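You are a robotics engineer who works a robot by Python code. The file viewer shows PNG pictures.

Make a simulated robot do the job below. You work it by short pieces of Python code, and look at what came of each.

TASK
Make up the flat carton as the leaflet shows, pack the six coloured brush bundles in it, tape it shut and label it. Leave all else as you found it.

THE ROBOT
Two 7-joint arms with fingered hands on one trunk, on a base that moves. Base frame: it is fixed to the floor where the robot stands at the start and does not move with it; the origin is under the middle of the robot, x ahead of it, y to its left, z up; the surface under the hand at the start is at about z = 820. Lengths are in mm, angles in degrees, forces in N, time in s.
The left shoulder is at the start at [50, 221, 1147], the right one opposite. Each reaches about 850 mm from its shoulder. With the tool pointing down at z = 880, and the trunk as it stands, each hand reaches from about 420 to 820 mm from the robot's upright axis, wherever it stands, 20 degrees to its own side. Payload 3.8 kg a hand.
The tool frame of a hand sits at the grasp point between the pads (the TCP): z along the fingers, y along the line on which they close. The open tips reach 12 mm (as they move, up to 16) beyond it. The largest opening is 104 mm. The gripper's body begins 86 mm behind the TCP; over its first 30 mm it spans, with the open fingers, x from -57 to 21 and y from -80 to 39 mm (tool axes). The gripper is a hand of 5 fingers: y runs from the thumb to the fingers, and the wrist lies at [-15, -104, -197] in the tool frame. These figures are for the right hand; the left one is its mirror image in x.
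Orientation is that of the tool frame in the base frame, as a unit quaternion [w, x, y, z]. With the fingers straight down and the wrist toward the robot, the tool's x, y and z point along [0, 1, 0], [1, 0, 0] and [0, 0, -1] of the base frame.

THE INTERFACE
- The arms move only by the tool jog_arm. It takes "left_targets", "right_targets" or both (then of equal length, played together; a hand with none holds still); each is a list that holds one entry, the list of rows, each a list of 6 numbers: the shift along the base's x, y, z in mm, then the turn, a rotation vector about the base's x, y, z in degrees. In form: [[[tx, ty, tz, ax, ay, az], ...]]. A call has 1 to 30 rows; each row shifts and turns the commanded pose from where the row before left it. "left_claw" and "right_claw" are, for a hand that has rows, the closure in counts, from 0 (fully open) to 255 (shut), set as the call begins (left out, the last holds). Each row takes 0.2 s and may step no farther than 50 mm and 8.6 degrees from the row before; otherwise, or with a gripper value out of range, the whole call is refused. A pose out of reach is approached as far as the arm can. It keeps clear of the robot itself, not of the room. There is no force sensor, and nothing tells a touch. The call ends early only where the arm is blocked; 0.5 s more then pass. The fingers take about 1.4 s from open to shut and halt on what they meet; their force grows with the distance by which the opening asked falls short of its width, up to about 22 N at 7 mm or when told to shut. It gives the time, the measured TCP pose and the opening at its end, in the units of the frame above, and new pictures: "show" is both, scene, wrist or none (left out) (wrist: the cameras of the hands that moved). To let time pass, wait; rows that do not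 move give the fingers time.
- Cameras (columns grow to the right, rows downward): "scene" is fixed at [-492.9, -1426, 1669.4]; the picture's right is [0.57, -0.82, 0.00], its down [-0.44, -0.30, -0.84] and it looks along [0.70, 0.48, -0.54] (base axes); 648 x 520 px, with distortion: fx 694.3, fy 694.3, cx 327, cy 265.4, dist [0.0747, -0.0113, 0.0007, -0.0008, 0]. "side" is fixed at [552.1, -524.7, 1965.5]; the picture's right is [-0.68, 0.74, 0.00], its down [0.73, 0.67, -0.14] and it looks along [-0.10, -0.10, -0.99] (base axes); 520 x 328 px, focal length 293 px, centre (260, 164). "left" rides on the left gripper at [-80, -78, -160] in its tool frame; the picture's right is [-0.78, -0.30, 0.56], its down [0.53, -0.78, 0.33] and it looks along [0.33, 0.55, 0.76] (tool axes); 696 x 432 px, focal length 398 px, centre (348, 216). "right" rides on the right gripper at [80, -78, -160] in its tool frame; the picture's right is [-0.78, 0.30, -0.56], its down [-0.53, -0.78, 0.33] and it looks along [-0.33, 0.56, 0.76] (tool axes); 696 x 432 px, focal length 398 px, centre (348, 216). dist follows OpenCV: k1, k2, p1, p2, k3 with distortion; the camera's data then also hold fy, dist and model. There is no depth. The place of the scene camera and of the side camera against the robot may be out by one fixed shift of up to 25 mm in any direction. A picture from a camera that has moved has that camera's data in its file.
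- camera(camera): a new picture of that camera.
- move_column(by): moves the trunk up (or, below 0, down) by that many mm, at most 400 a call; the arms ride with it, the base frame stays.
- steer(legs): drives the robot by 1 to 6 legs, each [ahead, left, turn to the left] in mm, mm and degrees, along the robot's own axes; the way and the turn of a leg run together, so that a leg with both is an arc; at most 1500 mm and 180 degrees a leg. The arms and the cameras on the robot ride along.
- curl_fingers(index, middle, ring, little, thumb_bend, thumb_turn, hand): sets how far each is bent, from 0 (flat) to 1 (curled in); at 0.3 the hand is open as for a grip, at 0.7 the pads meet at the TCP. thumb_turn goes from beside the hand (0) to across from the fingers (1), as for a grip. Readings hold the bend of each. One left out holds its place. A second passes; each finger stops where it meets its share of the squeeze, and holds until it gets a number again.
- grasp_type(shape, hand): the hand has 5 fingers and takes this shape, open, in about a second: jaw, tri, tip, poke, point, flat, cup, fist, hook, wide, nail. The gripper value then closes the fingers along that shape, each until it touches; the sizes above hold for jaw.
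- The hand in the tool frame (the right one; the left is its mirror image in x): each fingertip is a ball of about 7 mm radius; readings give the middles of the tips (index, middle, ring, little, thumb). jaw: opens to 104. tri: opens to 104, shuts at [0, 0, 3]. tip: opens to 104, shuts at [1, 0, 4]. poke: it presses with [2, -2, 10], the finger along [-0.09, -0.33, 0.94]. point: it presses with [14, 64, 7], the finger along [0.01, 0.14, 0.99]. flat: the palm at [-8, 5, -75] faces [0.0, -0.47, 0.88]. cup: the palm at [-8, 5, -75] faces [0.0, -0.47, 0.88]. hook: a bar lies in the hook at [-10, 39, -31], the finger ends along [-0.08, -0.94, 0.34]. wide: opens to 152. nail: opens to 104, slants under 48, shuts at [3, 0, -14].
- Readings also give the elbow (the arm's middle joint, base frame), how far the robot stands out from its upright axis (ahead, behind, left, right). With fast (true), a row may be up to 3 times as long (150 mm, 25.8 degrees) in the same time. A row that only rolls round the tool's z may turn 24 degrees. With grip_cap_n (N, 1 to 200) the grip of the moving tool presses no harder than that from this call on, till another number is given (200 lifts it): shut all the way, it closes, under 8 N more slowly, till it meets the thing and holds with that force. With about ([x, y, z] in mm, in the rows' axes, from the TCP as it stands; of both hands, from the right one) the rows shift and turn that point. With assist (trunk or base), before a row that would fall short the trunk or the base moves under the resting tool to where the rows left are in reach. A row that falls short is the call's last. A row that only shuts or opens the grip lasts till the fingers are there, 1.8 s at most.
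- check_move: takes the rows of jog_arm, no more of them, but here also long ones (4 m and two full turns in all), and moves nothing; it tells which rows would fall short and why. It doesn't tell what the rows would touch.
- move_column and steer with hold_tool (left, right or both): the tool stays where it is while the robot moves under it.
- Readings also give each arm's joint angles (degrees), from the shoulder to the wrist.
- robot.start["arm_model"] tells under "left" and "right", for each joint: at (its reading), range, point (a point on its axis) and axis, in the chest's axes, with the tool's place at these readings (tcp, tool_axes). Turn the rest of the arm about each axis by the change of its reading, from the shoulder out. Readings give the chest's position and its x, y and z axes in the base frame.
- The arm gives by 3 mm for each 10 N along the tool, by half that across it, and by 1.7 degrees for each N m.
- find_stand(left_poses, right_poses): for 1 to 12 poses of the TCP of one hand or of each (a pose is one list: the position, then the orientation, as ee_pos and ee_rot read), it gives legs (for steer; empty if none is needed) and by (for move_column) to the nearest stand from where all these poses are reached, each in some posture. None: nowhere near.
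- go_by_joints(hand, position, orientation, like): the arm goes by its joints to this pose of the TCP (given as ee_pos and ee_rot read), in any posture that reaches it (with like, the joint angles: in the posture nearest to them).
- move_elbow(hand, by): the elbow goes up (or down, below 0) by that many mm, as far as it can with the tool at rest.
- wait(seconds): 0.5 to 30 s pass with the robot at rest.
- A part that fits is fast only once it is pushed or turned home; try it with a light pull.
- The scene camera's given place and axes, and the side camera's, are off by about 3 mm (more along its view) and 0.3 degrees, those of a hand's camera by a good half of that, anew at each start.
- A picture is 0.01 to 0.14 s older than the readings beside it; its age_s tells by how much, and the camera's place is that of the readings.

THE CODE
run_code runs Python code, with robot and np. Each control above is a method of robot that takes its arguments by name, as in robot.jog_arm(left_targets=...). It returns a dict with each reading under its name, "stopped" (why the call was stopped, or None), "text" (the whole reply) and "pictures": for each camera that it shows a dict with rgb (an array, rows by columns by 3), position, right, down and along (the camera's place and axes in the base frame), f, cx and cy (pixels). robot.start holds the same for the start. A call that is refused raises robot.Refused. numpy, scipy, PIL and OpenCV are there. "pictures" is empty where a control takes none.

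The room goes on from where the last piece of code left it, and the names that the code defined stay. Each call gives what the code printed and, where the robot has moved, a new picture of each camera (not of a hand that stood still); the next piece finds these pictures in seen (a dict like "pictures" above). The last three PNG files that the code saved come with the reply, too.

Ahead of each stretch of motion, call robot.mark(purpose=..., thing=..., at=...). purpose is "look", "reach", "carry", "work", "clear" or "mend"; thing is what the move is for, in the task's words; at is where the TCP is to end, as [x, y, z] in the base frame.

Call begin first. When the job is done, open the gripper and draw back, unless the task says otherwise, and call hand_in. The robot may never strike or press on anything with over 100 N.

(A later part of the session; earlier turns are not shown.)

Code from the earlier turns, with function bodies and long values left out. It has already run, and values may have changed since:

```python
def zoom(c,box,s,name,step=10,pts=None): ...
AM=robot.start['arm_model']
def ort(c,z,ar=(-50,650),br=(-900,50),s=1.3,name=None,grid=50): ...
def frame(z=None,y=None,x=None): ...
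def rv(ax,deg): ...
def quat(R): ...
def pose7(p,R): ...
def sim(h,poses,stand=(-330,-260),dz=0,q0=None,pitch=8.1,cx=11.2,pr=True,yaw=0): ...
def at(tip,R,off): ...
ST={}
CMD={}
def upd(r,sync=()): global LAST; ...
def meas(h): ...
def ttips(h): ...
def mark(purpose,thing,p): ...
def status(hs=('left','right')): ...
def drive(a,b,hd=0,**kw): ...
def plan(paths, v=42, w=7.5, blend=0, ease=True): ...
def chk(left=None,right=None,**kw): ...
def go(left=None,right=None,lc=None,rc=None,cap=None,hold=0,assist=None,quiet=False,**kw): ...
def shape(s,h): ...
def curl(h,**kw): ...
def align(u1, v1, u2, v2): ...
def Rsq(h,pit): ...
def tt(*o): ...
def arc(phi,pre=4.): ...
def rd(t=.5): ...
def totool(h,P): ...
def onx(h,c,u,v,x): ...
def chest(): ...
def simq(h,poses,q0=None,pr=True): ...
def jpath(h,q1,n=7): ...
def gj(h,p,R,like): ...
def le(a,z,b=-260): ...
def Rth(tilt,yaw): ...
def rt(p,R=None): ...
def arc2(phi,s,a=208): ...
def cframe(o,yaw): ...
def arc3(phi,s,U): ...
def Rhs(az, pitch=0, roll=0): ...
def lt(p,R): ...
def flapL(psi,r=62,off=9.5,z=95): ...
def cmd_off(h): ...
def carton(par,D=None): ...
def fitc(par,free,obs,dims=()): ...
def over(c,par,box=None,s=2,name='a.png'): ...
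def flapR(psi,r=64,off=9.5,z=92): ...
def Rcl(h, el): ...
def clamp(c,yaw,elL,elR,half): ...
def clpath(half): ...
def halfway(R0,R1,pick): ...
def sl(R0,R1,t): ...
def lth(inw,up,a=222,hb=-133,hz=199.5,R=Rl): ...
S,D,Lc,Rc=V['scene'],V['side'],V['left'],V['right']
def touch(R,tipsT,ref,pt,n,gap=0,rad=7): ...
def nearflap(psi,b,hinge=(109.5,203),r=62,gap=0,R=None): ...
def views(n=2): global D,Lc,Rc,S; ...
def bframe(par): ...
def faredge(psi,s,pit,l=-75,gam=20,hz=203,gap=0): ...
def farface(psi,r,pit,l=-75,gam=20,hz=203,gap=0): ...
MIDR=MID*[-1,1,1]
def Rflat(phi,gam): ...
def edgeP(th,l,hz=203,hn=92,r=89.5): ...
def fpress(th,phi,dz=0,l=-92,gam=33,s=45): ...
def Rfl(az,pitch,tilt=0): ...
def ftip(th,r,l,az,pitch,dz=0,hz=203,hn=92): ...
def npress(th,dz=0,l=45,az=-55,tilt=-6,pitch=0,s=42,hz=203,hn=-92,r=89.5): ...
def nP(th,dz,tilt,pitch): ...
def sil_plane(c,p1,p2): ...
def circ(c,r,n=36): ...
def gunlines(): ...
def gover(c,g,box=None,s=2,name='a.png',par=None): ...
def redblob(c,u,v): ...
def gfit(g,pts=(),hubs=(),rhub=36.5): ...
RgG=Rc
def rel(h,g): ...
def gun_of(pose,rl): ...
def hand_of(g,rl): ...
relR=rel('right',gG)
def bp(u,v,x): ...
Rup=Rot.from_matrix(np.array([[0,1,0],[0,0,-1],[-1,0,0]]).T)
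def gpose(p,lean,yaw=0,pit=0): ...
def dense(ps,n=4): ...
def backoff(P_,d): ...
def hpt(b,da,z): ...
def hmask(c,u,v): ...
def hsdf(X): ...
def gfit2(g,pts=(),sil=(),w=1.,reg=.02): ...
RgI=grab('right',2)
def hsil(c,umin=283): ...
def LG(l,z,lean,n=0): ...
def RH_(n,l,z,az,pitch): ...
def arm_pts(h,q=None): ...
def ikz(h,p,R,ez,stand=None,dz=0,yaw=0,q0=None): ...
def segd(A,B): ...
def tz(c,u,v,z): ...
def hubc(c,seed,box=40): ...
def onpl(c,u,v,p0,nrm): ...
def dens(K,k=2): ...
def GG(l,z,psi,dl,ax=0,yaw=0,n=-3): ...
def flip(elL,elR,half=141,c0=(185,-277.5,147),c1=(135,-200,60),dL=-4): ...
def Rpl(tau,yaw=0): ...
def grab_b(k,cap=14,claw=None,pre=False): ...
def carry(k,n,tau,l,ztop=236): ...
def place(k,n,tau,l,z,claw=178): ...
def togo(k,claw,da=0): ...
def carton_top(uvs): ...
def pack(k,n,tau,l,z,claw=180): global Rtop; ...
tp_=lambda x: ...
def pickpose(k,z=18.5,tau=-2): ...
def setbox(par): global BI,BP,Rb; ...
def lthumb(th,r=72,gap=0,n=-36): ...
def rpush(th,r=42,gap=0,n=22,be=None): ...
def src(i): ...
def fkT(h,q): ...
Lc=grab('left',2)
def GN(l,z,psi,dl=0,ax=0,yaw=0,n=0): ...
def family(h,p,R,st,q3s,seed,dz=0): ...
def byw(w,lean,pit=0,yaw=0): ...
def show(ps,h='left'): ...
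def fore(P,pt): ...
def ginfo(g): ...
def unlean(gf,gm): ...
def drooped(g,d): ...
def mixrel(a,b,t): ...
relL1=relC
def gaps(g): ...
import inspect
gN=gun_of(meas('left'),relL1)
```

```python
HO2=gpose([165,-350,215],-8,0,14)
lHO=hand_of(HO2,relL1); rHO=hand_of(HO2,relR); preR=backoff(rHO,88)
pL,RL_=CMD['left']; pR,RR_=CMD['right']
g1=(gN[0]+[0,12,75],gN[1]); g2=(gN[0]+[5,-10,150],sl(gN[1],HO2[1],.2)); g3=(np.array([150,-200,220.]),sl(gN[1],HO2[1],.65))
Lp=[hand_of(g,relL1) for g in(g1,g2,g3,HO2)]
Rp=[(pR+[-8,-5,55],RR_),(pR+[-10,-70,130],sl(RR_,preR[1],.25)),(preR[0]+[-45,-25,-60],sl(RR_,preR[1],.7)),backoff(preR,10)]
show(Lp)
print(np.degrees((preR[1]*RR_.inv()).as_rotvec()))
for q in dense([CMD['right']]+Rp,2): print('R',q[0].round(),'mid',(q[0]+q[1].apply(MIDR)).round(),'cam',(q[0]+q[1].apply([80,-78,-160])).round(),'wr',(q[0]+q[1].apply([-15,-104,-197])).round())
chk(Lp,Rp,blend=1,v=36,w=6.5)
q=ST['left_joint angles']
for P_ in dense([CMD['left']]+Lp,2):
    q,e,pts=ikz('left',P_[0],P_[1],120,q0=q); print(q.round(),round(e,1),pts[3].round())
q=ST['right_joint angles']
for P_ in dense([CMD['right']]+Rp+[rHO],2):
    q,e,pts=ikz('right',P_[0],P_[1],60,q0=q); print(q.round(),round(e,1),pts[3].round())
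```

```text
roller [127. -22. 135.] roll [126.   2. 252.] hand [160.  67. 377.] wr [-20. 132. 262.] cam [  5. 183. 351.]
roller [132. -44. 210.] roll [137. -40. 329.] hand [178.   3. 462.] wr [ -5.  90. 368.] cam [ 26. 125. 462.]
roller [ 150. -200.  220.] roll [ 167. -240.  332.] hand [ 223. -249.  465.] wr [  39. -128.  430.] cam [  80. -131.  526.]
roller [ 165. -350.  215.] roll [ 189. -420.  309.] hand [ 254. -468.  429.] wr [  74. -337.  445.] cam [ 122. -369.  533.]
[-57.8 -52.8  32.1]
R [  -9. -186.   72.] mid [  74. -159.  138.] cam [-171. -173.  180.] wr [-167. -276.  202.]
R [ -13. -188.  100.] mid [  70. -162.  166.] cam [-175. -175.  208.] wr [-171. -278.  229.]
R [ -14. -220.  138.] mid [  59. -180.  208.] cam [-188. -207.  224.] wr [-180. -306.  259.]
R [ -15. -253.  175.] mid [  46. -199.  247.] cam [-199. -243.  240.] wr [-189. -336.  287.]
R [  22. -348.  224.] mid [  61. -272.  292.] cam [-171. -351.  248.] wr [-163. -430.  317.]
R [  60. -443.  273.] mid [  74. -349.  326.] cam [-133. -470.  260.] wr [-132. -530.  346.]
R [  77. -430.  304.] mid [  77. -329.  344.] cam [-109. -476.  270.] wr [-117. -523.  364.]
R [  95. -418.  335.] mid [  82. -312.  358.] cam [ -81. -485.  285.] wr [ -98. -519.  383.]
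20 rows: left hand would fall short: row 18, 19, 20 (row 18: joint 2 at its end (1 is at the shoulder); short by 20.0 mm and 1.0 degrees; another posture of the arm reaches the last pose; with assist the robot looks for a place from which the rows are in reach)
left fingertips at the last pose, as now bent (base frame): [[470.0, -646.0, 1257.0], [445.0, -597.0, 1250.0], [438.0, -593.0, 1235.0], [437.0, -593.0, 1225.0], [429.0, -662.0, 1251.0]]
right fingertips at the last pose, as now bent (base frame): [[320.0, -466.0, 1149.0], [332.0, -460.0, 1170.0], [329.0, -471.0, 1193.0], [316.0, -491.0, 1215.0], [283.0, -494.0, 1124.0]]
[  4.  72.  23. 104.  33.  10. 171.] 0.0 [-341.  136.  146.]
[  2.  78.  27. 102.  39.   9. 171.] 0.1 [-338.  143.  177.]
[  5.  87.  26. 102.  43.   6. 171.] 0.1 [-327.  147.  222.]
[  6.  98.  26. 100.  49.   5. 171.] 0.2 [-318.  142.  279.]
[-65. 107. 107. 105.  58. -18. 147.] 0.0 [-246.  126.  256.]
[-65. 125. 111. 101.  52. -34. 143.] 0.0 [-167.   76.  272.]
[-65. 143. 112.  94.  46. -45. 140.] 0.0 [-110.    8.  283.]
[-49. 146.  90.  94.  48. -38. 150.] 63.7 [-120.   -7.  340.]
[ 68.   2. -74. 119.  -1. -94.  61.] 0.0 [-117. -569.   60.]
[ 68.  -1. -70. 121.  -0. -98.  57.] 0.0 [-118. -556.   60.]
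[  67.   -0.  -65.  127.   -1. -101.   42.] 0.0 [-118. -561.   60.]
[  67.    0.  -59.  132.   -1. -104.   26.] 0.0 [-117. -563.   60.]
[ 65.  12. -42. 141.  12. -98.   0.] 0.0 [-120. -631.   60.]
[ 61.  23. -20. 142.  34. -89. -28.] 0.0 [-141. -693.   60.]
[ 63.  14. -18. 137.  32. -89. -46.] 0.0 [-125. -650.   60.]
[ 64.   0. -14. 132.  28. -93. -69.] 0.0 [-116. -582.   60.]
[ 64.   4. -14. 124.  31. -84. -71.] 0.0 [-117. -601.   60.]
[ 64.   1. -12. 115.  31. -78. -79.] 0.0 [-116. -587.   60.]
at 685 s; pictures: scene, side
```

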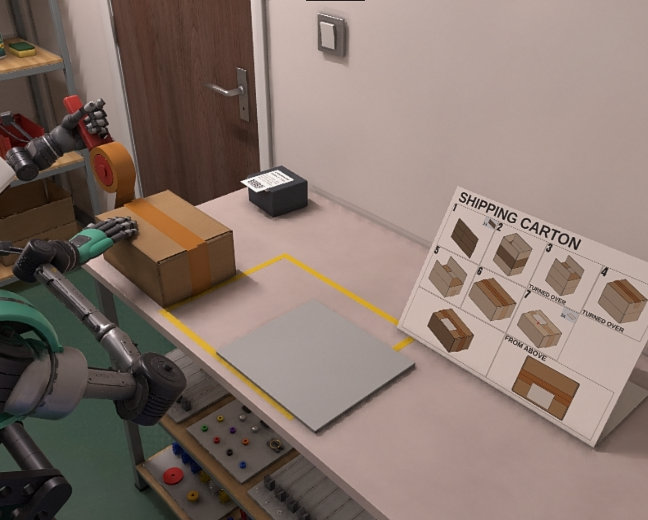

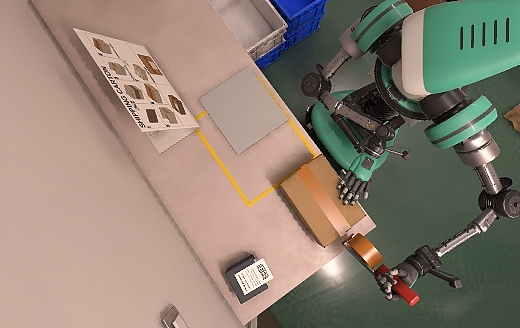

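```python
qH,e,pts=ikz('left',lHO[0],lHO[1],170,q0=[91,-22,-12,70,3,-65,92]); print(qH.round(),e,pts[3].round())
for ez in(130,200,250): 
    q_,e,pts=ikz('left',lHO[0],lHO[1],ez,q0=qH); print(ez,q_.round(),round(e,1),pts[3].round())
q0=np.array(ST['left_joint angles'])
for t in np.linspace(0,1,9):
    P_=fkT('left',q0+(qH-q0)*t); g=gun_of(P_,relL1)
    print(round(t,2),'hand',P_[0].round(),'roller',g[0].round(),'rot',(g[1]*Rup.inv()).as_rotvec(degrees=True).round(),'elb',arm_pts('left',q0+(qH-q0)*t)[3].round())
print(AM['left']['axis'][:3] if 'axis' in AM['left'] else AM['left'].keys())
```

```text
[ 86. -22.  -8.  79.   3. -69.  87.] 0.0002785358533476574 [ -90. -260.  171.]
130 [ 86. -22.  -8.  79.   3. -69.  87.] 0.0 [ -90. -260.  171.]
200 [ 95.  -1. -33.  79.  23. -65. 108.] 0.0 [ -63. -165.  200.]
250 [106.  12. -52.  79.  35. -58. 123.] 0.0 [ -64. -110.  250.]
0.0 hand [159.  56. 302.] roller [127. -33.  59.] rot [-39.  -0.   1.] elb [-348.  139.  154.]
0.12 hand [176. 102. 274.] roller [151.  14.  30.] rot [-38.  -2.  12.] elb [-340.  117.   97.]
0.25 hand [206. 115. 238.] roller [173.  22.  -3.] rot [-37.  -0.  20.] elb [-310.   83.   49.]
0.38 hand [251.  87. 211.] roller [198.  -7. -26.] rot [-36.   5.  24.] elb [-264.   39.   18.]
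0.5 hand [300.  18. 206.] roller [221. -67. -27.] rot [-33.  10.  24.] elb [-210.  -15.    9.]
0.62 hand [340. -85. 231.] roller [ 236. -144.   -0.] rot [-28.  15.  19.] elb [-156.  -74.   24.]
0.75 hand [ 353. -210.  286.] roller [ 234. -223.   54.] rot [-19.  18.  13.] elb [-114. -136.   60.]
0.88 hand [ 325. -343.  357.] roller [ 211. -294.  128.] rot [-7. 18.  5.] elb [ -91. -199.  112.]
1.0 hand [ 254. -468.  429.] roller [ 165. -350.  215.] rot [ 8. 14. -1.] elb [ -90. -260.  171.]
[[0.0, -1.0, 0.0001], [0.2547, 0.0001, 0.967], [-0.966, -0.0466, 0.2544]]
at 685 s; pictures: none, as the robot has not moved
```

```python
def tryL(gs,dz,ez=100,q=None):
    q=np.array(ST['left_joint angles']) if q is None else q
    for P_ in dense([hand_of(g,relL1) for g in gs],3):
        q,e,pts=ikz('left',P_[0],P_[1],ez,dz=dz,q0=q); g=gun_of(P_,relL1); print(q.round(),round(e,1),'elb',pts[3].round(),'roller',g[0].round())
    return q
HO2=gpose([165,-350,215],-8,0,14)
gU=(gN[0]+[0,0,87],gN[1])
gs=[gU,(gN[0]+[10,-25,125],sl(gN[1],HO2[1],.25)),(np.array([155,-200,195.]),sl(gN[1],HO2[1],.7)),HO2]
qH=tryL(gs,87,ez=150)
rHO=hand_of(HO2,relR); preR=backoff(rHO,88)
for ez in(100,200):
  q=[73,33,-22,129,49,-73,-52]
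  for P_ in[preR,rHO]:
    q,e,pts=ikz('right',P_[0],P_[1],ez,dz=87,q0=q); print(q.round(),round(e,1),pts[3].round())
```

```text
[ 11.  70.  16. 106.  26.   8. 171.] 0.1 elb [-332.  132.  221.] roller [130. -42. 158.]
[ 18.  74.   9. 107.  27.   4. 171.] 0.1 elb [-320.  137.  242.] roller [133. -51. 171.]
[ 31.  79.  -4. 107.  28.   1. 171.] 0.1 elb [-308.  141.  267.] roller [137. -59. 185.]
[ 45.  44.   2. 111.  61. -33. 105.] 0.0 elb [-224.   59.  150.] roller [ 142. -106.  184.]
[ 54.  36.  -7. 111.  47. -43. 108.] 0.0 elb [-179.   23.  150.] roller [ 148. -153.  187.]
[ 62.  22. -12. 108.  36. -54. 104.] 0.0 elb [-135.  -43.  150.] roller [ 155. -200.  195.]
[ 65.   7. -13. 105.  25. -61.  97.] 0.0 elb [-113. -120.  150.] roller [ 158. -249.  200.]
[ 66. -13. -10.  98.  11. -65.  85.] 0.0 elb [-115. -216.  162.] roller [ 161. -299.  207.]
[ 71. -20. -13.  88.   3. -64.  86.] 0.0 elb [-113. -253.  188.] roller [ 165. -350.  215.]
[ 50.  18. -21. 137.  30. -73. -63.] 0.0 [-175. -669.  100.]
[ 51.  12. -18. 120.  32. -64. -76.] 0.0 [-164. -639.  100.]
[ 67.  45. -38. 137.  34. -58. -37.] 0.0 [-170. -782.  200.]
[ 70.  41. -43. 120.  36. -46. -45.] 0.0 [-153. -765.  200.]
at 685 s; pictures: none, as the robot has not moved
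```

```python
HO2=gpose([170,-360,200],-8,0,14)
for nm,gs in {
 'A':[gpose([130,-36,105],22,3,3),gpose([140,-55,150],8,5,8),gpose([160,-200,170],-4,3,13),HO2],
 'B':[gpose([135,-36,100],22,10,3),gpose([160,-55,150],10,15,10),gpose([175,-200,165],0,10,14),HO2],
 'C':[gpose([130,-36,105],22,-5,0),gpose([140,-55,150],8,-10,0),gpose([160,-200,170],-4,-5,8),HO2]}.items():
    print(nm); tryL([gN]+gs,0,ez=60)
    Lp=[hand_of(g,relL1) for g in gs]; chk(Lp,None,blend=1,v=36,w=6.5)
```

```text
A
[  8.  70.  18. 107.  25.   7. 171.] 0.1 elb [-335.  133.  137.] roller [128. -35.  72.]
[ 12.  76.  16. 108.  25.   2. 171.] 0.1 elb [-328.  140.  163.] roller [129. -36.  87.]
[ 37.  47.  15. 109.  73. -32.  96.] 0.0 elb [-256.   74.   60.] roller [130. -36. 105.]
[ 45.  42.  12. 109.  65. -42.  96.] 0.0 elb [-221.   55.   60.] roller [133. -42. 118.]
[ 54.  33.  10. 108.  56. -53.  93.] 0.0 elb [-178.   18.   60.] roller [137. -48. 133.]
[ 64.  17.  14. 106.  44. -68.  83.] 0.0 elb [-126.  -55.   68.] roller [140. -55. 150.]
[ 67.  10.   8. 106.  35. -71.  84.] 0.0 elb [-110.  -89.   76.] roller [ 146. -103.  155.]
[ 71.   4.   2. 103.  27. -73.  84.] 0.0 elb [ -97. -127.   88.] roller [ 153. -151.  162.]
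[ 74.  -4.  -2.  98.  19. -74.  83.] 0.0 elb [ -89. -166.  105.] roller [ 160. -200.  170.]
[ 77. -10.  -5.  94.  13. -73.  84.] 0.0 elb [ -88. -202.  120.] roller [ 163. -253.  180.]
[ 80. -17.  -8.  87.   7. -71.  85.] 0.0 elb [ -90. -235.  139.] roller [ 166. -307.  190.]
[ 85. -22. -10.  78.   3. -67.  88.] 0.1 elb [ -93. -260.  163.] roller [ 170. -360.  200.]
18 rows: every row is in reach
left fingertips at the last pose, as now bent (base frame): [[473.0, -657.0, 1243.0], [448.0, -608.0, 1235.0], [441.0, -604.0, 1221.0], [440.0, -604.0, 1211.0], [432.0, -673.0, 1237.0]]
B
[ 10.  68.  18. 108.  23.   3. 171.] 0.0 elb [-335.  129.  125.] roller [131. -35.  71.]
[ 26.  51.  17. 111.  69. -21. 105.] 0.0 elb [-291.   87.   60.] roller [134. -35.  84.]
[ 34.  49.  14. 113.  55. -29. 112.] 0.0 elb [-266.   78.   60.] roller [135. -36. 100.]
[ 45.  43.   9. 111.  49. -40. 109.] 0.0 elb [-222.   55.   60.] roller [143. -42. 115.]
[ 56.  31.   8. 108.  42. -53. 102.] 0.0 elb [-170.    9.   60.] roller [152. -48. 132.]
[ 66.  15.  12. 103.  30. -65.  89.] 0.0 elb [-119.  -64.   73.] roller [160. -55. 150.]
[ 68.   9.   7. 103.  24. -68.  90.] 0.0 elb [-106.  -96.   80.] roller [ 164. -103.  154.]
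[ 71.   3.   2. 100.  18. -69.  89.] 0.0 elb [ -95. -130.   92.] roller [ 169. -152.  159.]
[ 75.  -3.  -2.  95.  12. -70.  89.] 0.0 elb [ -88. -164.  107.] roller [ 175. -200.  165.]
[ 77. -10.  -5.  92.   8. -70.  88.] 0.0 elb [ -87. -199.  120.] roller [ 172. -253.  176.]
[ 80. -17.  -8.  87.   5. -69.  87.] 0.0 elb [ -89. -234.  138.] roller [ 170. -306.  188.]
[ 85. -22. -10.  78.   3. -67.  88.] 0.1 elb [ -93. -260.  163.] roller [ 170. -360.  200.]
19 rows: every row is in reach
left fingertips at the last pose, as now bent (base frame): [[472.0, -656.0, 1242.0], [447.0, -608.0, 1235.0], [440.0, -604.0, 1221.0], [439.0, -604.0, 1211.0], [432.0, -673.0, 1236.0]]
C
[  8.  72.  18. 105.  26.  11. 171.] 0.1 elb [-336.  135.  143.] roller [127. -35.  72.]
[ 10.  78.  15. 106.  27.  11. 171.] 0.1 elb [-329.  142.  173.] roller [128. -36.  87.]
[ 19.  85.   6. 106.  28.  11. 171.] 0.1 elb [-322.  146.  208.] roller [130. -36. 105.]
[ 81.  88. -54. 106.  28.  11. 171.] 0.1 elb [-315.  146.  230.] roller [133. -42. 118.]
[ 155.   85. -128.  106.   28.   11.  171.] 0.2 elb [-307.  143.  255.] roller [136. -48. 133.]
[ 167.   79. -140.  106.   29.   11.  171.] 0.2 elb [-299.  138.  283.] roller [140. -55. 150.]
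[ 154.   72. -125.  108.   29.    0.  171.] 0.2 elb [-266.  124.  304.] roller [ 147. -103.  155.]
[ 67.   6.   5. 107.  42. -71.  77.] 0.0 elb [-106. -113.   75.] roller [ 153. -151.  162.]
[ 71.  -2.  -1. 103.  30. -73.  78.] 0.0 elb [ -95. -157.   91.] roller [ 160. -200.  170.]
[ 75.  -9.  -5.  98.  20. -72.  80.] 0.0 elb [ -91. -196.  110.] roller [ 163. -253.  180.]
[ 79. -16.  -8.  89.  10. -70.  83.] 0.0 elb [ -91. -233.  133.] roller [ 167. -306.  190.]
[ 85. -22. -10.  78.   3. -67.  88.] 0.1 elb [ -93. -260.  163.] roller [ 170. -360.  200.]
18 rows: left hand would fall short: row 16, 17, 18 (row 16: joint 2 at its end (1 is at the shoulder); short by 19.0 mm and 1.0 degrees; another posture of the arm reaches the last pose; with assist the robot looks for a place from which the rows are in reach)
left fingertips at the last pose, as now bent (base frame): [[472.0, -656.0, 1242.0], [447.0, -607.0, 1235.0], [441.0, -604.0, 1221.0], [439.0, -604.0, 1211.0], [432.0, -673.0, 1236.0]]
at 685 s; pictures: scene, side
```

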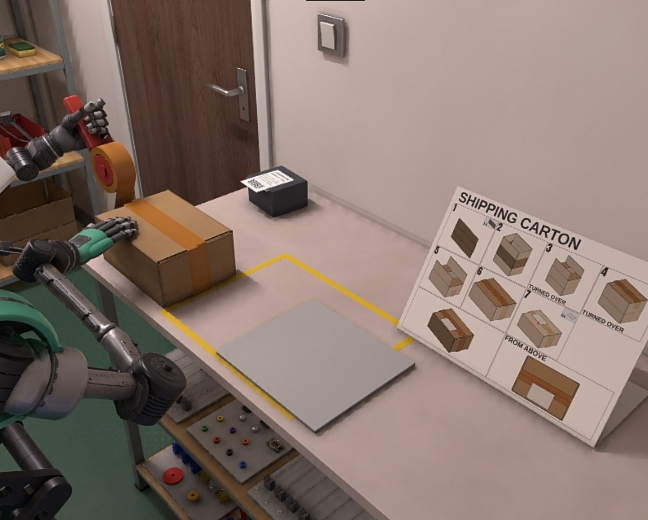

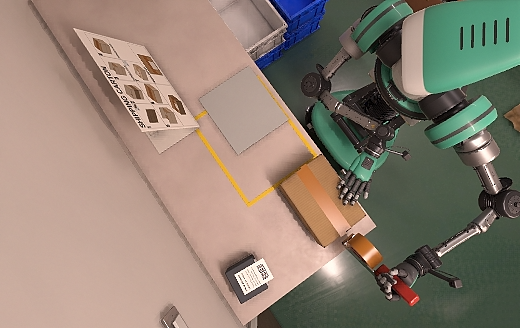

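```python
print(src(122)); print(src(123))
RWP=np.array([[x*k1,y,z] for x in(6,-11,-28,-46) for k1,y,z in[(1,42,-78),(1,65,-66),(1,84,-50),(1,82,-30),(1,74,-12)]]+[[x,y,z] for x in(10,-45) for y,z in[(10,-105),(-30,-135),(-70,-170)]])
def capd(P,A,B):
    t=np.clip((P-A)@(B-A)/((B-A)@(B-A)),0,1); return np.linalg.norm(P-(A+t[:,None]*(B-A)),axis=1).min()
def clr(PL,el,PR):
    P=PR[0]+PR[1].apply(RWP); wr=PL[0]+PL[1].apply([15,-104,-197]); pm=PL[0]+PL[1].apply([15,-10,-110])
    return round(capd(P,el,wr)),round(capd(P,wr,pm))
def offs(P_,x,y,z): return (P_[0]+P_[1].apply([x,y,z]),P_[1])
for HOc in [gpose([170,-360,200],-8,0,14),gpose([170,-300,175],-8,0,14),gpose([260,-300,170],-8,0,14),gpose([260,-280,160],-8,0,22),gpose([240,-260,165],-15,0,20),gpose([240,-260,165],0,0,20),gpose([240,-280,165],-8,15,20),gpose([240,-280,165],-8,-12,20)]:
    l=hand_of(HOc,relL1); r=hand_of(HOc,relR)
    q,e,pts=ikz('left',l[0],l[1],50,q0=[85,-15,-10,78,3,-67,88]); el=pts[3]
    qr,er,pr=ikz('right',r[0],r[1],50,q0=[64,1,-12,115,31,-78,-79])
    print(HOc[0],(HOc[1]*Rup.inv()).as_rotvec(degrees=True).round(),'qL',q.round(),round(e),el.round(),'qR',qr.round(),round(er),pr[3].round())
    print('   ',[clr(l,el,offs(r,*o)) for o in[(0,0,0),(0,0,-45),(20,0,-45),(25,-45,-70),(0,0,-88)]])
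```

```text
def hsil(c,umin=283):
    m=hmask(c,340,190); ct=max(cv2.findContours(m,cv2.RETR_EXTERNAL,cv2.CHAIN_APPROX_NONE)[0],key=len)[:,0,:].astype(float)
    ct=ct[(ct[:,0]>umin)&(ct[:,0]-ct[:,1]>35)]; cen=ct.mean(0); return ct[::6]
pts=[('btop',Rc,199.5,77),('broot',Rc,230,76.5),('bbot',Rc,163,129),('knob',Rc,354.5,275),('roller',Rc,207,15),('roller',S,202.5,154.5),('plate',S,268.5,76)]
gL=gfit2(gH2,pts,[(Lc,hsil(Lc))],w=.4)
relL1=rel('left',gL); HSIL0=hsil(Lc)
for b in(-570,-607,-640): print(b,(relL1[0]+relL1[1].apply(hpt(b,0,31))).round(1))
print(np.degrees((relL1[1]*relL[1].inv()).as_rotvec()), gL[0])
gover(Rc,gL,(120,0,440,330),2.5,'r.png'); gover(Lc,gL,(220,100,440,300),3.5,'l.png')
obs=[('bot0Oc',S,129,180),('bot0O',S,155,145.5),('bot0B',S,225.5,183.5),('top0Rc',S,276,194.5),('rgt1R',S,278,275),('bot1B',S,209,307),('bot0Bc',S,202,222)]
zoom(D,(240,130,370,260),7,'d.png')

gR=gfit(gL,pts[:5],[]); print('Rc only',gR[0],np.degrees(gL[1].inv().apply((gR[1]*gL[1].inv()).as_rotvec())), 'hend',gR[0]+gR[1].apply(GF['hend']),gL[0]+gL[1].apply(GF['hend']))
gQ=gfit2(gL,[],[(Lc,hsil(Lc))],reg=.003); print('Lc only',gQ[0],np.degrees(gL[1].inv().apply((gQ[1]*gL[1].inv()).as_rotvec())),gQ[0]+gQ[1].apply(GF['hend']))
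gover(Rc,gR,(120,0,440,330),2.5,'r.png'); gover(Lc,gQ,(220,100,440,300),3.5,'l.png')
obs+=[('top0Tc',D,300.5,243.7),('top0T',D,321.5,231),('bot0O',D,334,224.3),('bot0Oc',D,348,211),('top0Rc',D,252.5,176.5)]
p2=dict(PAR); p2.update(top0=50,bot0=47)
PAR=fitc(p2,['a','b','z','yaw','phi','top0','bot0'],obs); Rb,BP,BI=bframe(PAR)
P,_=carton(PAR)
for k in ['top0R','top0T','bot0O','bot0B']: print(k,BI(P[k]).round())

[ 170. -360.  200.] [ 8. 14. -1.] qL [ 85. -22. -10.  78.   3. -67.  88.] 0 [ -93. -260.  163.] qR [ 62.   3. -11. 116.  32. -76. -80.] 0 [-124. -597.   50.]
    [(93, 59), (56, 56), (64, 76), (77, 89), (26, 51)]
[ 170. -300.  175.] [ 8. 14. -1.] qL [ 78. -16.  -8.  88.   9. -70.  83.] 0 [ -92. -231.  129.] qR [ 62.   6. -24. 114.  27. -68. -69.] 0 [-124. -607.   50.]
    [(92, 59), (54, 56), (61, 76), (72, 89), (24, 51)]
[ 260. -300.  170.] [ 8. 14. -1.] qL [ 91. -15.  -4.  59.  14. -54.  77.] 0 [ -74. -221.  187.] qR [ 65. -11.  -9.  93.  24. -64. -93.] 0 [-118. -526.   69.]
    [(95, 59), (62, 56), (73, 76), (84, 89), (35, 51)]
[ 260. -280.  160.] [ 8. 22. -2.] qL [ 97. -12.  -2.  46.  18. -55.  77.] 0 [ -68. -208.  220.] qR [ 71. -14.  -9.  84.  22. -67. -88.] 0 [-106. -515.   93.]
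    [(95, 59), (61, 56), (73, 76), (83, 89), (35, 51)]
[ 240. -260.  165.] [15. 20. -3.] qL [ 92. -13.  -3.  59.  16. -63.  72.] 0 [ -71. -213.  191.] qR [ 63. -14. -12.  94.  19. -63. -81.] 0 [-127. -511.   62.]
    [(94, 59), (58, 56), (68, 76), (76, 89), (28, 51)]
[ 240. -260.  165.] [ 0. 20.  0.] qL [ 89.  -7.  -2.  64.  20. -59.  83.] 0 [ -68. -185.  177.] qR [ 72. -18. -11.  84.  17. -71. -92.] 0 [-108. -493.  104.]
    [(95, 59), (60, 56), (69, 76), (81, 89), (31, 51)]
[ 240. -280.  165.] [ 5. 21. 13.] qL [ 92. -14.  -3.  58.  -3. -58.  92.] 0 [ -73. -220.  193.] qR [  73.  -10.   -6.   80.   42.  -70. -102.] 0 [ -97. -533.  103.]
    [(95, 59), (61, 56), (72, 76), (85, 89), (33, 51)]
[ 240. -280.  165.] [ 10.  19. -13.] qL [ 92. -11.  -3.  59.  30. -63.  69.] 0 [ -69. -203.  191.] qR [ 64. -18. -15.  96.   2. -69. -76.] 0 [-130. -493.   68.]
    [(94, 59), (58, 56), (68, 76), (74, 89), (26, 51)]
at 685 s; pictures: none, as the robot has not moved
```

```python
HO2=gpose([230,-320,182],-8,0,14)
lHO=hand_of(HO2,relL1); rHO=hand_of(HO2,relR); preR=offs(rHO,25,-70,-90)
gs=[gpose([135,-34,102],22,9,3),gpose([158,-46,160],10,13,10),gpose([200,-190,175],0,8,14),HO2]
Lp=[hand_of(g,relL1) for g in gs]
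Rp=[(pR+[-5,-3,40],RR_),(pR+[5,-65,105],sl(RR_,preR[1],.2)),(preR[0]+[-60,80,-45],sl(RR_,preR[1],.65)),preR]
RFP=np.array([[x,y,z] for x in(25,-11,-50) for y,z in[(42,-70),(75,-45),(108,-20)]]+[[x,y,z] for x in(10,-45) for y,z in[(10,-105),(-30,-135),(-70,-170)]]+[[45,-10,-40]])
rows,poses=plan({'left':Lp,'right':Rp},blend=1,v=36,w=6.5)
q=np.array(ST['left_joint angles']); qr=np.array(ST['right_joint angles'])
for PL,PR in zip(poses['left'],poses['right']):
    q,e,pts=ikz('left',PL[0],PL[1],60,q0=q); qr,er,pr=ikz('right',PR[0],PR[1],40,q0=qr); g=gun_of(PL,relL1)
    P=PR[0]+PR[1].apply(RFP); wr=PL[0]+PL[1].apply([15,-104,-197])
    print('roller',g[0].round(),'fore',round(capd(P,pts[3],wr)),'roll',round(np.linalg.norm(P-(g[0]+g[1].apply([-56,-106,0])),axis=1).min()),'Rlow',P[P[:,2].argmin()].round(),'Rcam',(PR[0]+PR[1].apply([80,-78,-160])).round(),'arms',round(segd(pts,pr)),qr.round())
chk(Lp,Rp,blend=1,v=36,w=6.5)
```

```text
roller [127. -31.  64.] fore 265 roll 143 Rlow [ -49. -154.   83.] Rcam [-168. -171.  160.] arms 234 [ 63.   2. -74. 118.  -5. -91.  59.]
roller [131. -32.  78.] fore 251 roll 139 Rlow [ -51. -155.   96.] Rcam [-169. -172.  173.] arms 231 [ 63.   1. -72. 119.  -5. -93.  57.]
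roller [135. -34.  93.] fore 240 roll 138 Rlow [ -52. -158.  110.] Rcam [-171. -174.  186.] arms 230 [ 63.  -0. -70. 120.  -5. -94.  54.]
roller [140. -36. 111.] fore 229 roll 143 Rlow [ -53. -170.  126.] Rcam [-174. -186.  199.] arms 234 [ 63.  -1. -68. 122.  -5. -96.  49.]
roller [147. -40. 132.] fore 211 roll 155 Rlow [ -52. -190.  144.] Rcam [-177. -206.  210.] arms 245 [ 62.   0. -64. 126.  -4. -98.  40.]
roller [155. -48. 150.] fore 172 roll 165 Rlow [ -49. -212.  160.] Rcam [-177. -229.  219.] arms 253 [ 62.   1. -61. 129.  -3. -98.  31.]
roller [163. -64. 160.] fore 164 roll 165 Rlow [ -40. -235.  171.] Rcam [-171. -253.  222.] arms 268 [ 62.   3. -57. 131.  -2. -98.  22.]
roller [169. -87. 163.] fore 157 roll 154 Rlow [ -26. -257.  178.] Rcam [-160. -277.  222.] arms 283 [ 62.   6. -53. 132.   1. -95.  14.]
roller [ 176. -110.  166.] fore 150 roll 143 Rlow [ -11. -280.  185.] Rcam [-147. -303.  221.] arms 295 [ 61.   8. -49. 133.   4. -92.   6.]
roller [ 183. -134.  168.] fore 144 roll 135 Rlow [   5. -304.  191.] Rcam [-132. -329.  220.] arms 293 [ 61.  11. -44. 134.   7. -89.  -2.]
roller [ 190. -158.  171.] fore 139 roll 126 Rlow [  20. -328.  198.] Rcam [-117. -357.  220.] arms 290 [ 60.  13. -40. 134.  11. -85. -11.]
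roller [ 197. -182.  174.] fore 135 roll 120 Rlow [  36. -351.  205.] Rcam [-101. -385.  219.] arms 286 [ 59.  15. -35. 134.  16. -82. -20.]
roller [ 203. -206.  175.] fore 130 roll 114 Rlow [  51. -372.  211.] Rcam [ -86. -411.  219.] arms 281 [ 58.  17. -31. 133.  20. -79. -28.]
roller [ 209. -231.  177.] fore 125 roll 110 Rlow [  64. -392.  215.] Rcam [ -72. -435.  218.] arms 274 [ 58.  19. -28. 132.  24. -76. -36.]
roller [ 214. -256.  178.] fore 117 roll 109 Rlow [  77. -411.  220.] Rcam [ -57. -460.  217.] arms 266 [ 57.  20. -24. 131.  29. -73. -45.]
roller [ 220. -282.  179.] fore 103 roll 111 Rlow [  90. -431.  225.] Rcam [ -41. -485.  218.] arms 259 [ 57.  21. -21. 129.  33. -71. -54.]
roller [ 227. -307.  181.] fore 91 roll 114 Rlow [ 104. -451.  231.] Rcam [ -25. -510.  219.] arms 251 [ 56.  21. -17. 127.  38. -70. -64.]
roller [ 230. -320.  182.] fore 86 roll 116 Rlow [ 111. -461.  234.] Rcam [ -16. -523.  220.] arms 248 [ 56.  21. -15. 126.  41. -69. -69.]
18 rows: every row is in reach
left fingertips at the last pose, as now bent (base frame): [[539.0, -630.0, 1224.0], [514.0, -581.0, 1217.0], [508.0, -578.0, 1203.0], [506.0, -578.0, 1193.0], [499.0, -647.0, 1218.0]]
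right fingertips at the last pose, as now bent (base frame): [[375.0, -517.0, 1085.0], [387.0, -511.0, 1106.0], [384.0, -522.0, 1129.0], [371.0, -542.0, 1151.0], [338.0, -545.0, 1059.0]]
at 685 s; pictures: scene, side
```

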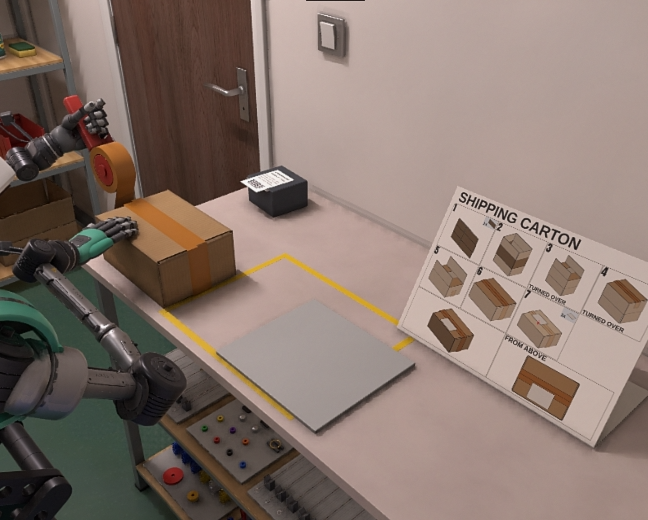

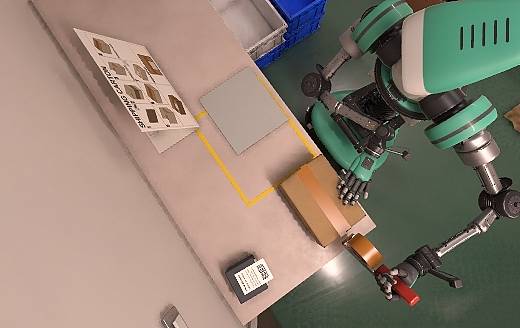

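```python
mark('carry','tape gun',lHO[0])
go(Lp,Rp,blend=1,v=36,w=6.5)
shape('wide','right')
views(3)
g=gun_of(meas('left'),relL1)
gover(Rc,g,None,1.5,'r.png'); gover(S,g,(100,20,400,330),3.3,'s.png'); gover(D,g,(220,90,400,260),5,'d.png')
```

```text
left p [ 322.  -437.   398.2] dev [2.8 1.  1.7] [-0.5 -0.1  0. ] w 29.0 q [102  10 -48  66  38 -48 112] elb [ -59. -118.  234.]
right p [ 160.  -455.2  264.7] dev [ 0.2  0.4 -5.3] [-0.1 -0.  -0.9] w 95.9 q [ 89  58 -56 127  44 -42 -32] elb [-181. -822.  193.]
right wide [0.14, 0.16, 0.1, 0.0, 0.01, 0.78] [[5.9, 83.6, -15.2], [-11.5, 84.0, -13.4], [-27.9, 86.6, -18.1], [-46.9, 78.3, -38.0], [10.2, -75.3, -9.7]]
at 691 s; pictures: scene, right, left, side, r.png, s.png, d.png
```

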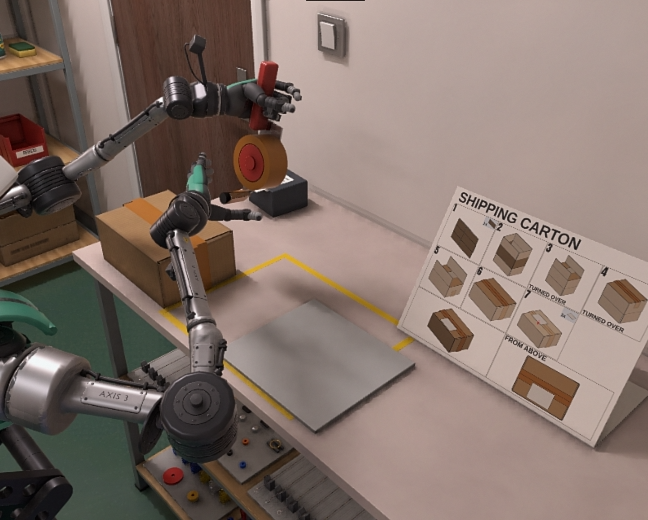

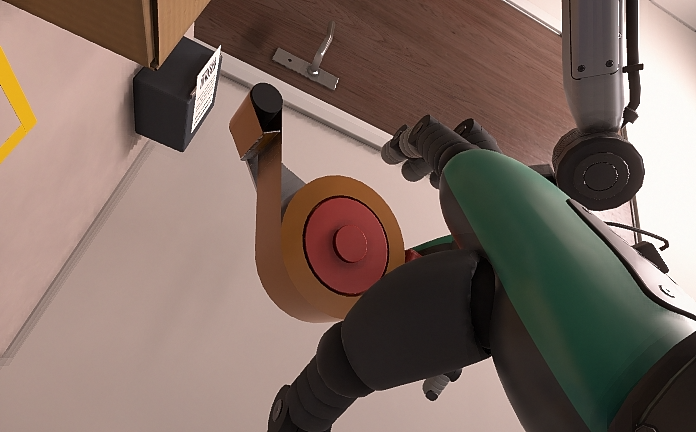

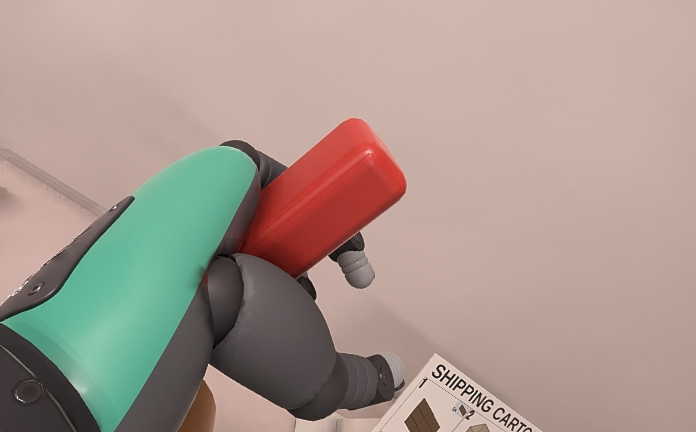

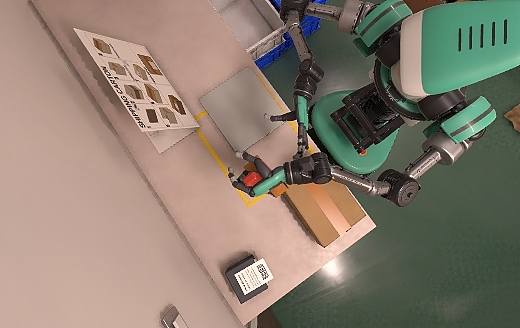

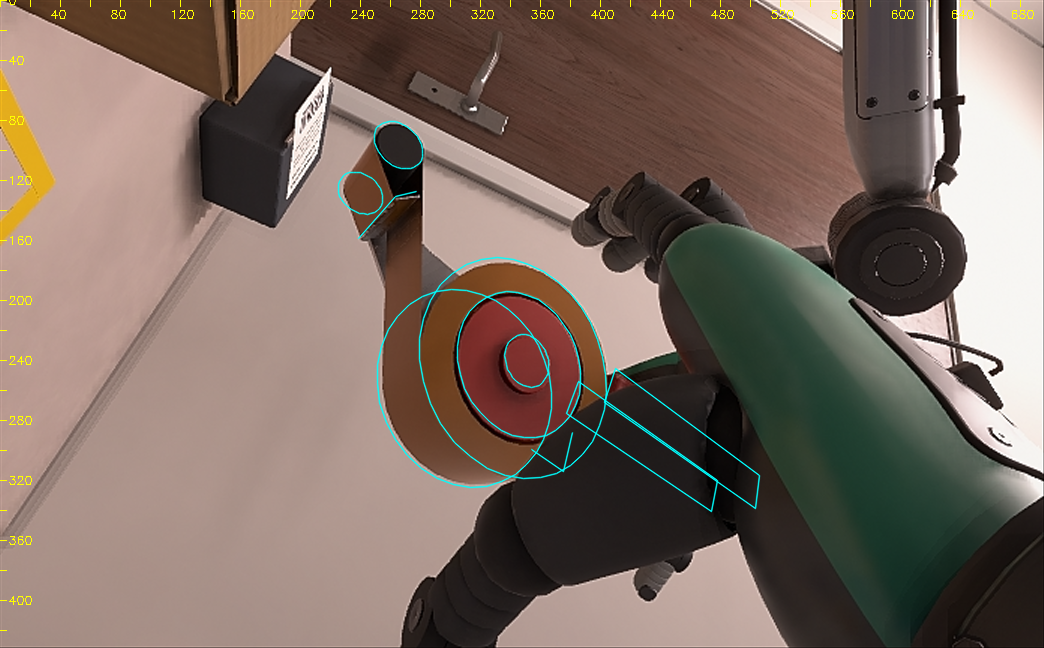

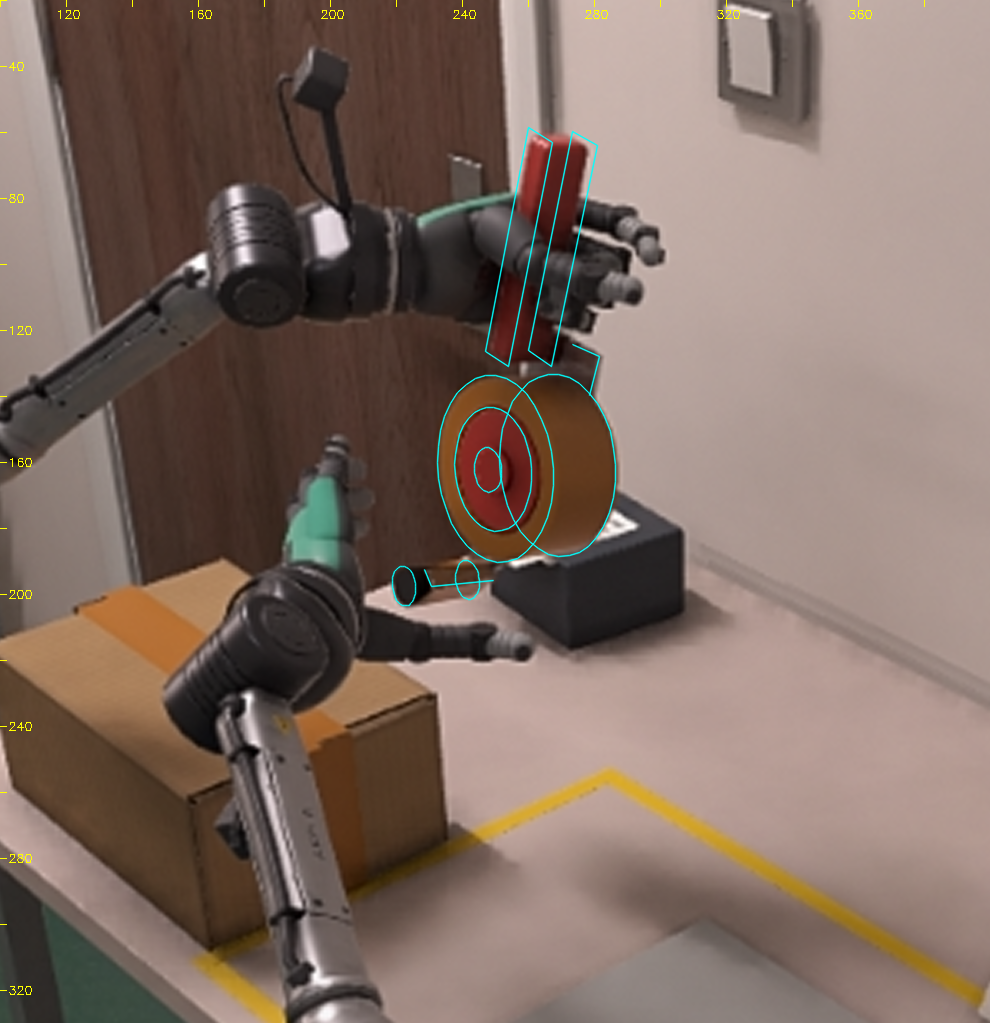

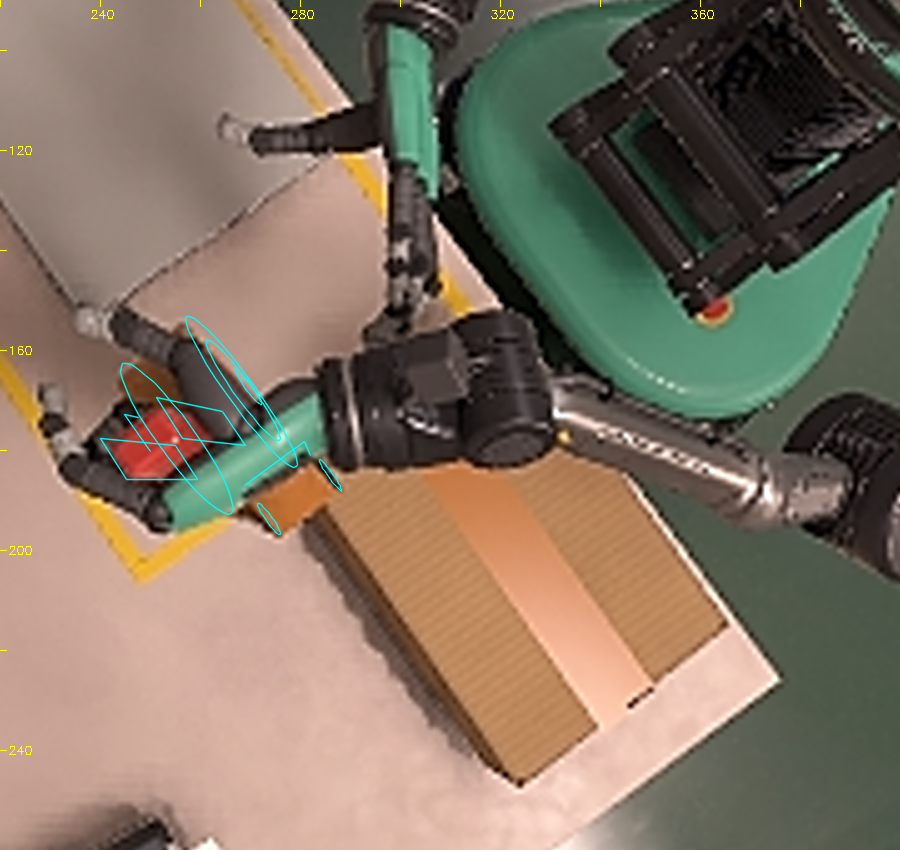

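```python
CMD['right']=meas('right')
zoom(Rc,(210,70,420,330),4,'a.png',step=10)
print((relR[0]+relR[1].apply([-56.3,-106.4,0])).round(1), relR[1].as_matrix().round(3))
ct=hubc(Rc,(325,250),70)
gH=gfit(g,[('knob',Rc,350.5,244),('roller',Rc,265.5,97),('btop',Rc,264,132.5),('bbot',Rc,239.5,159.5),('knob',S,248,162.5),('roller',S,222.5,197.5)],[(Rc,ct)],rhub=35.4)
print(gH[0]-g[0],np.degrees((gH[1]*g[1].inv()).as_rotvec()),'roll',gH[0]+gH[1].apply([-56.3,-106.4,0]),g[0]+g[1].apply([-56.3,-106.4,0]))
gover(Rc,gH,(210,70,420,330),4,'r.png')
```

```text
[ 4.4 -1.3 -1.1] [[-0.1  1.  -0. ]
 [ 1.   0.1 -0. ]
 [-0.  -0.  -1. ]]
rms 0.43
[-0.7 -0.3  0.9] [ 0.7 -1.3  2. ] roll [ 258.  -391.7  277.1] [ 258.4 -391.1  276.5]
at 691 s; pictures: a.png, r.png
```

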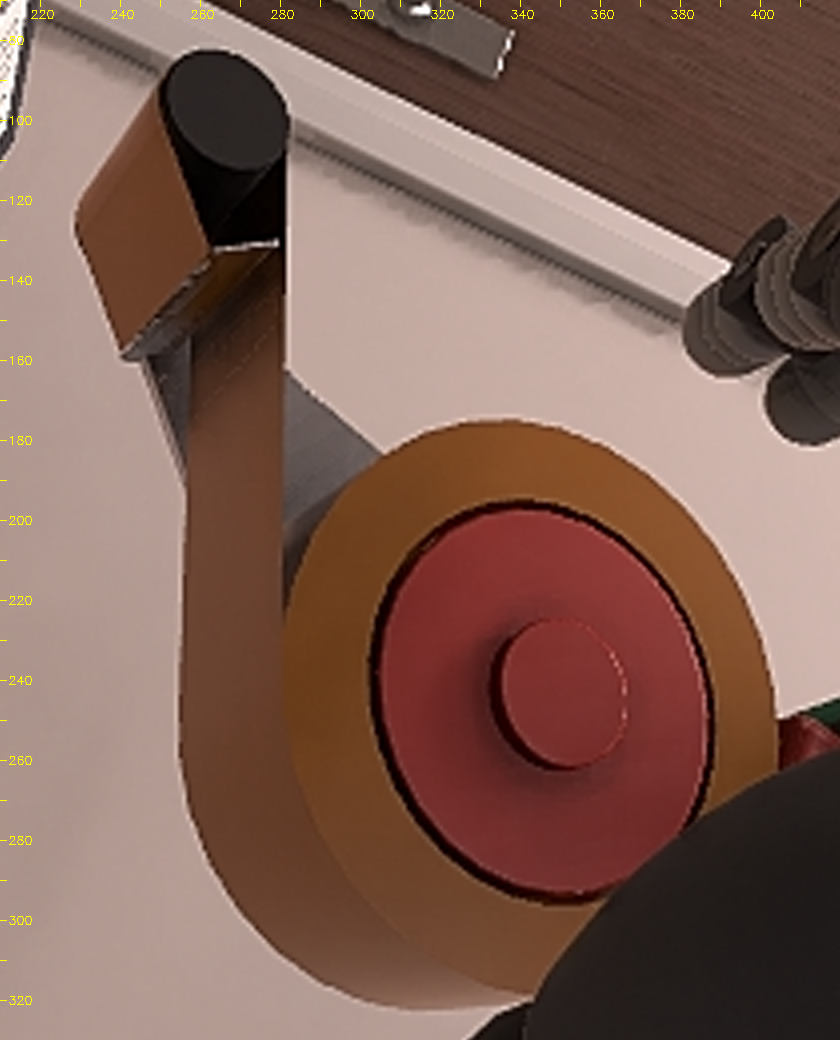

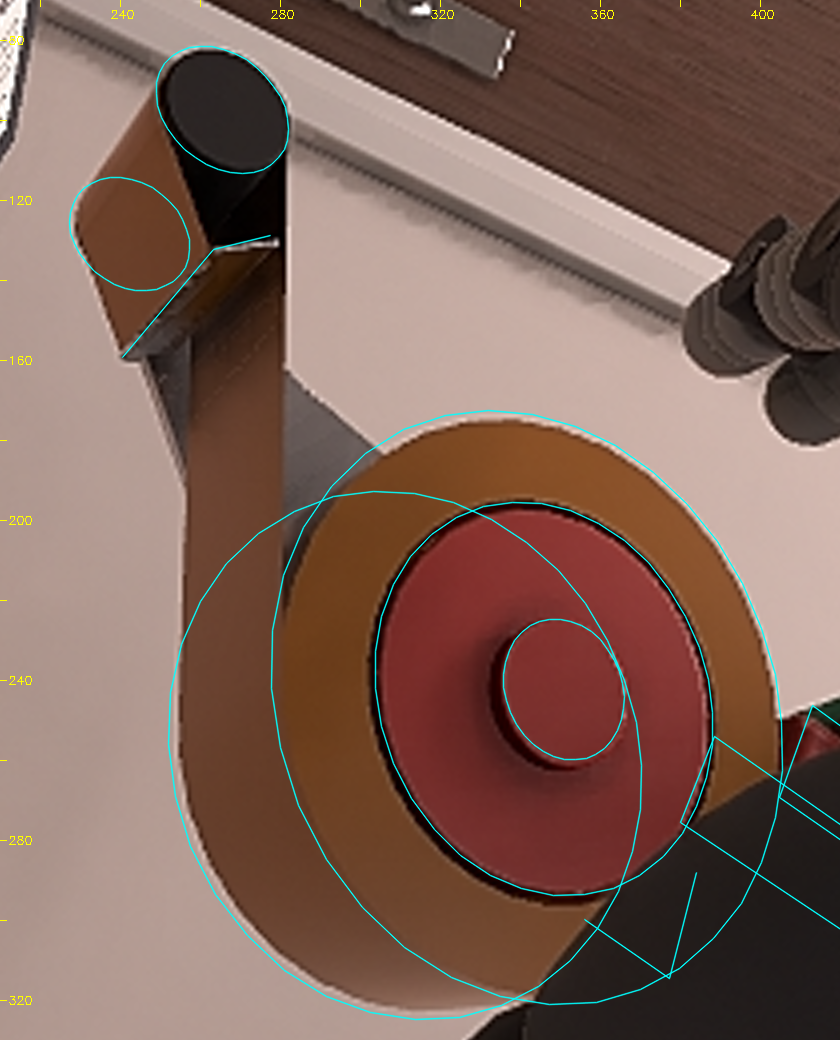

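```python
gH=(gH[0]*.5+g[0]*.5,sl(g[1],gH[1],.5))
rHO=hand_of(gH,relR)
mark('reach','tape gun',rHO[0])
go(right=[offs(rHO,12,-12,-52),offs(rHO,3,0,-28),rHO],rc=18,cap=200,v=26,blend=.6)
print(ST['right_bend'],ST['right_fingertips'])
views(2)
gover(Rc,gH,None,1.5,'r.png'); zoom(S,(150,40,330,260),4.5,'s.png')
```

```text
right p [ 259.  -390.6  279.5] dev [-1.2 -0.1 -1.5] [-0.  -0.1 -0.2] w 142.2 q [ 95  37 -62 101  45 -38 -42] elb [-110. -745.  200.]
[0.19, 0.2, 0.17, 0.05, 0.0, 1.0] [[5.7, 76.7, -10.0], [-11.3, 77.1, -9.0], [-26.9, 78.0, -12.8], [-44.5, 73.9, -32.7], [-0.2, -78.3, -10.9]]
at 693 s; pictures: scene, right, side, r.png, s.png
```

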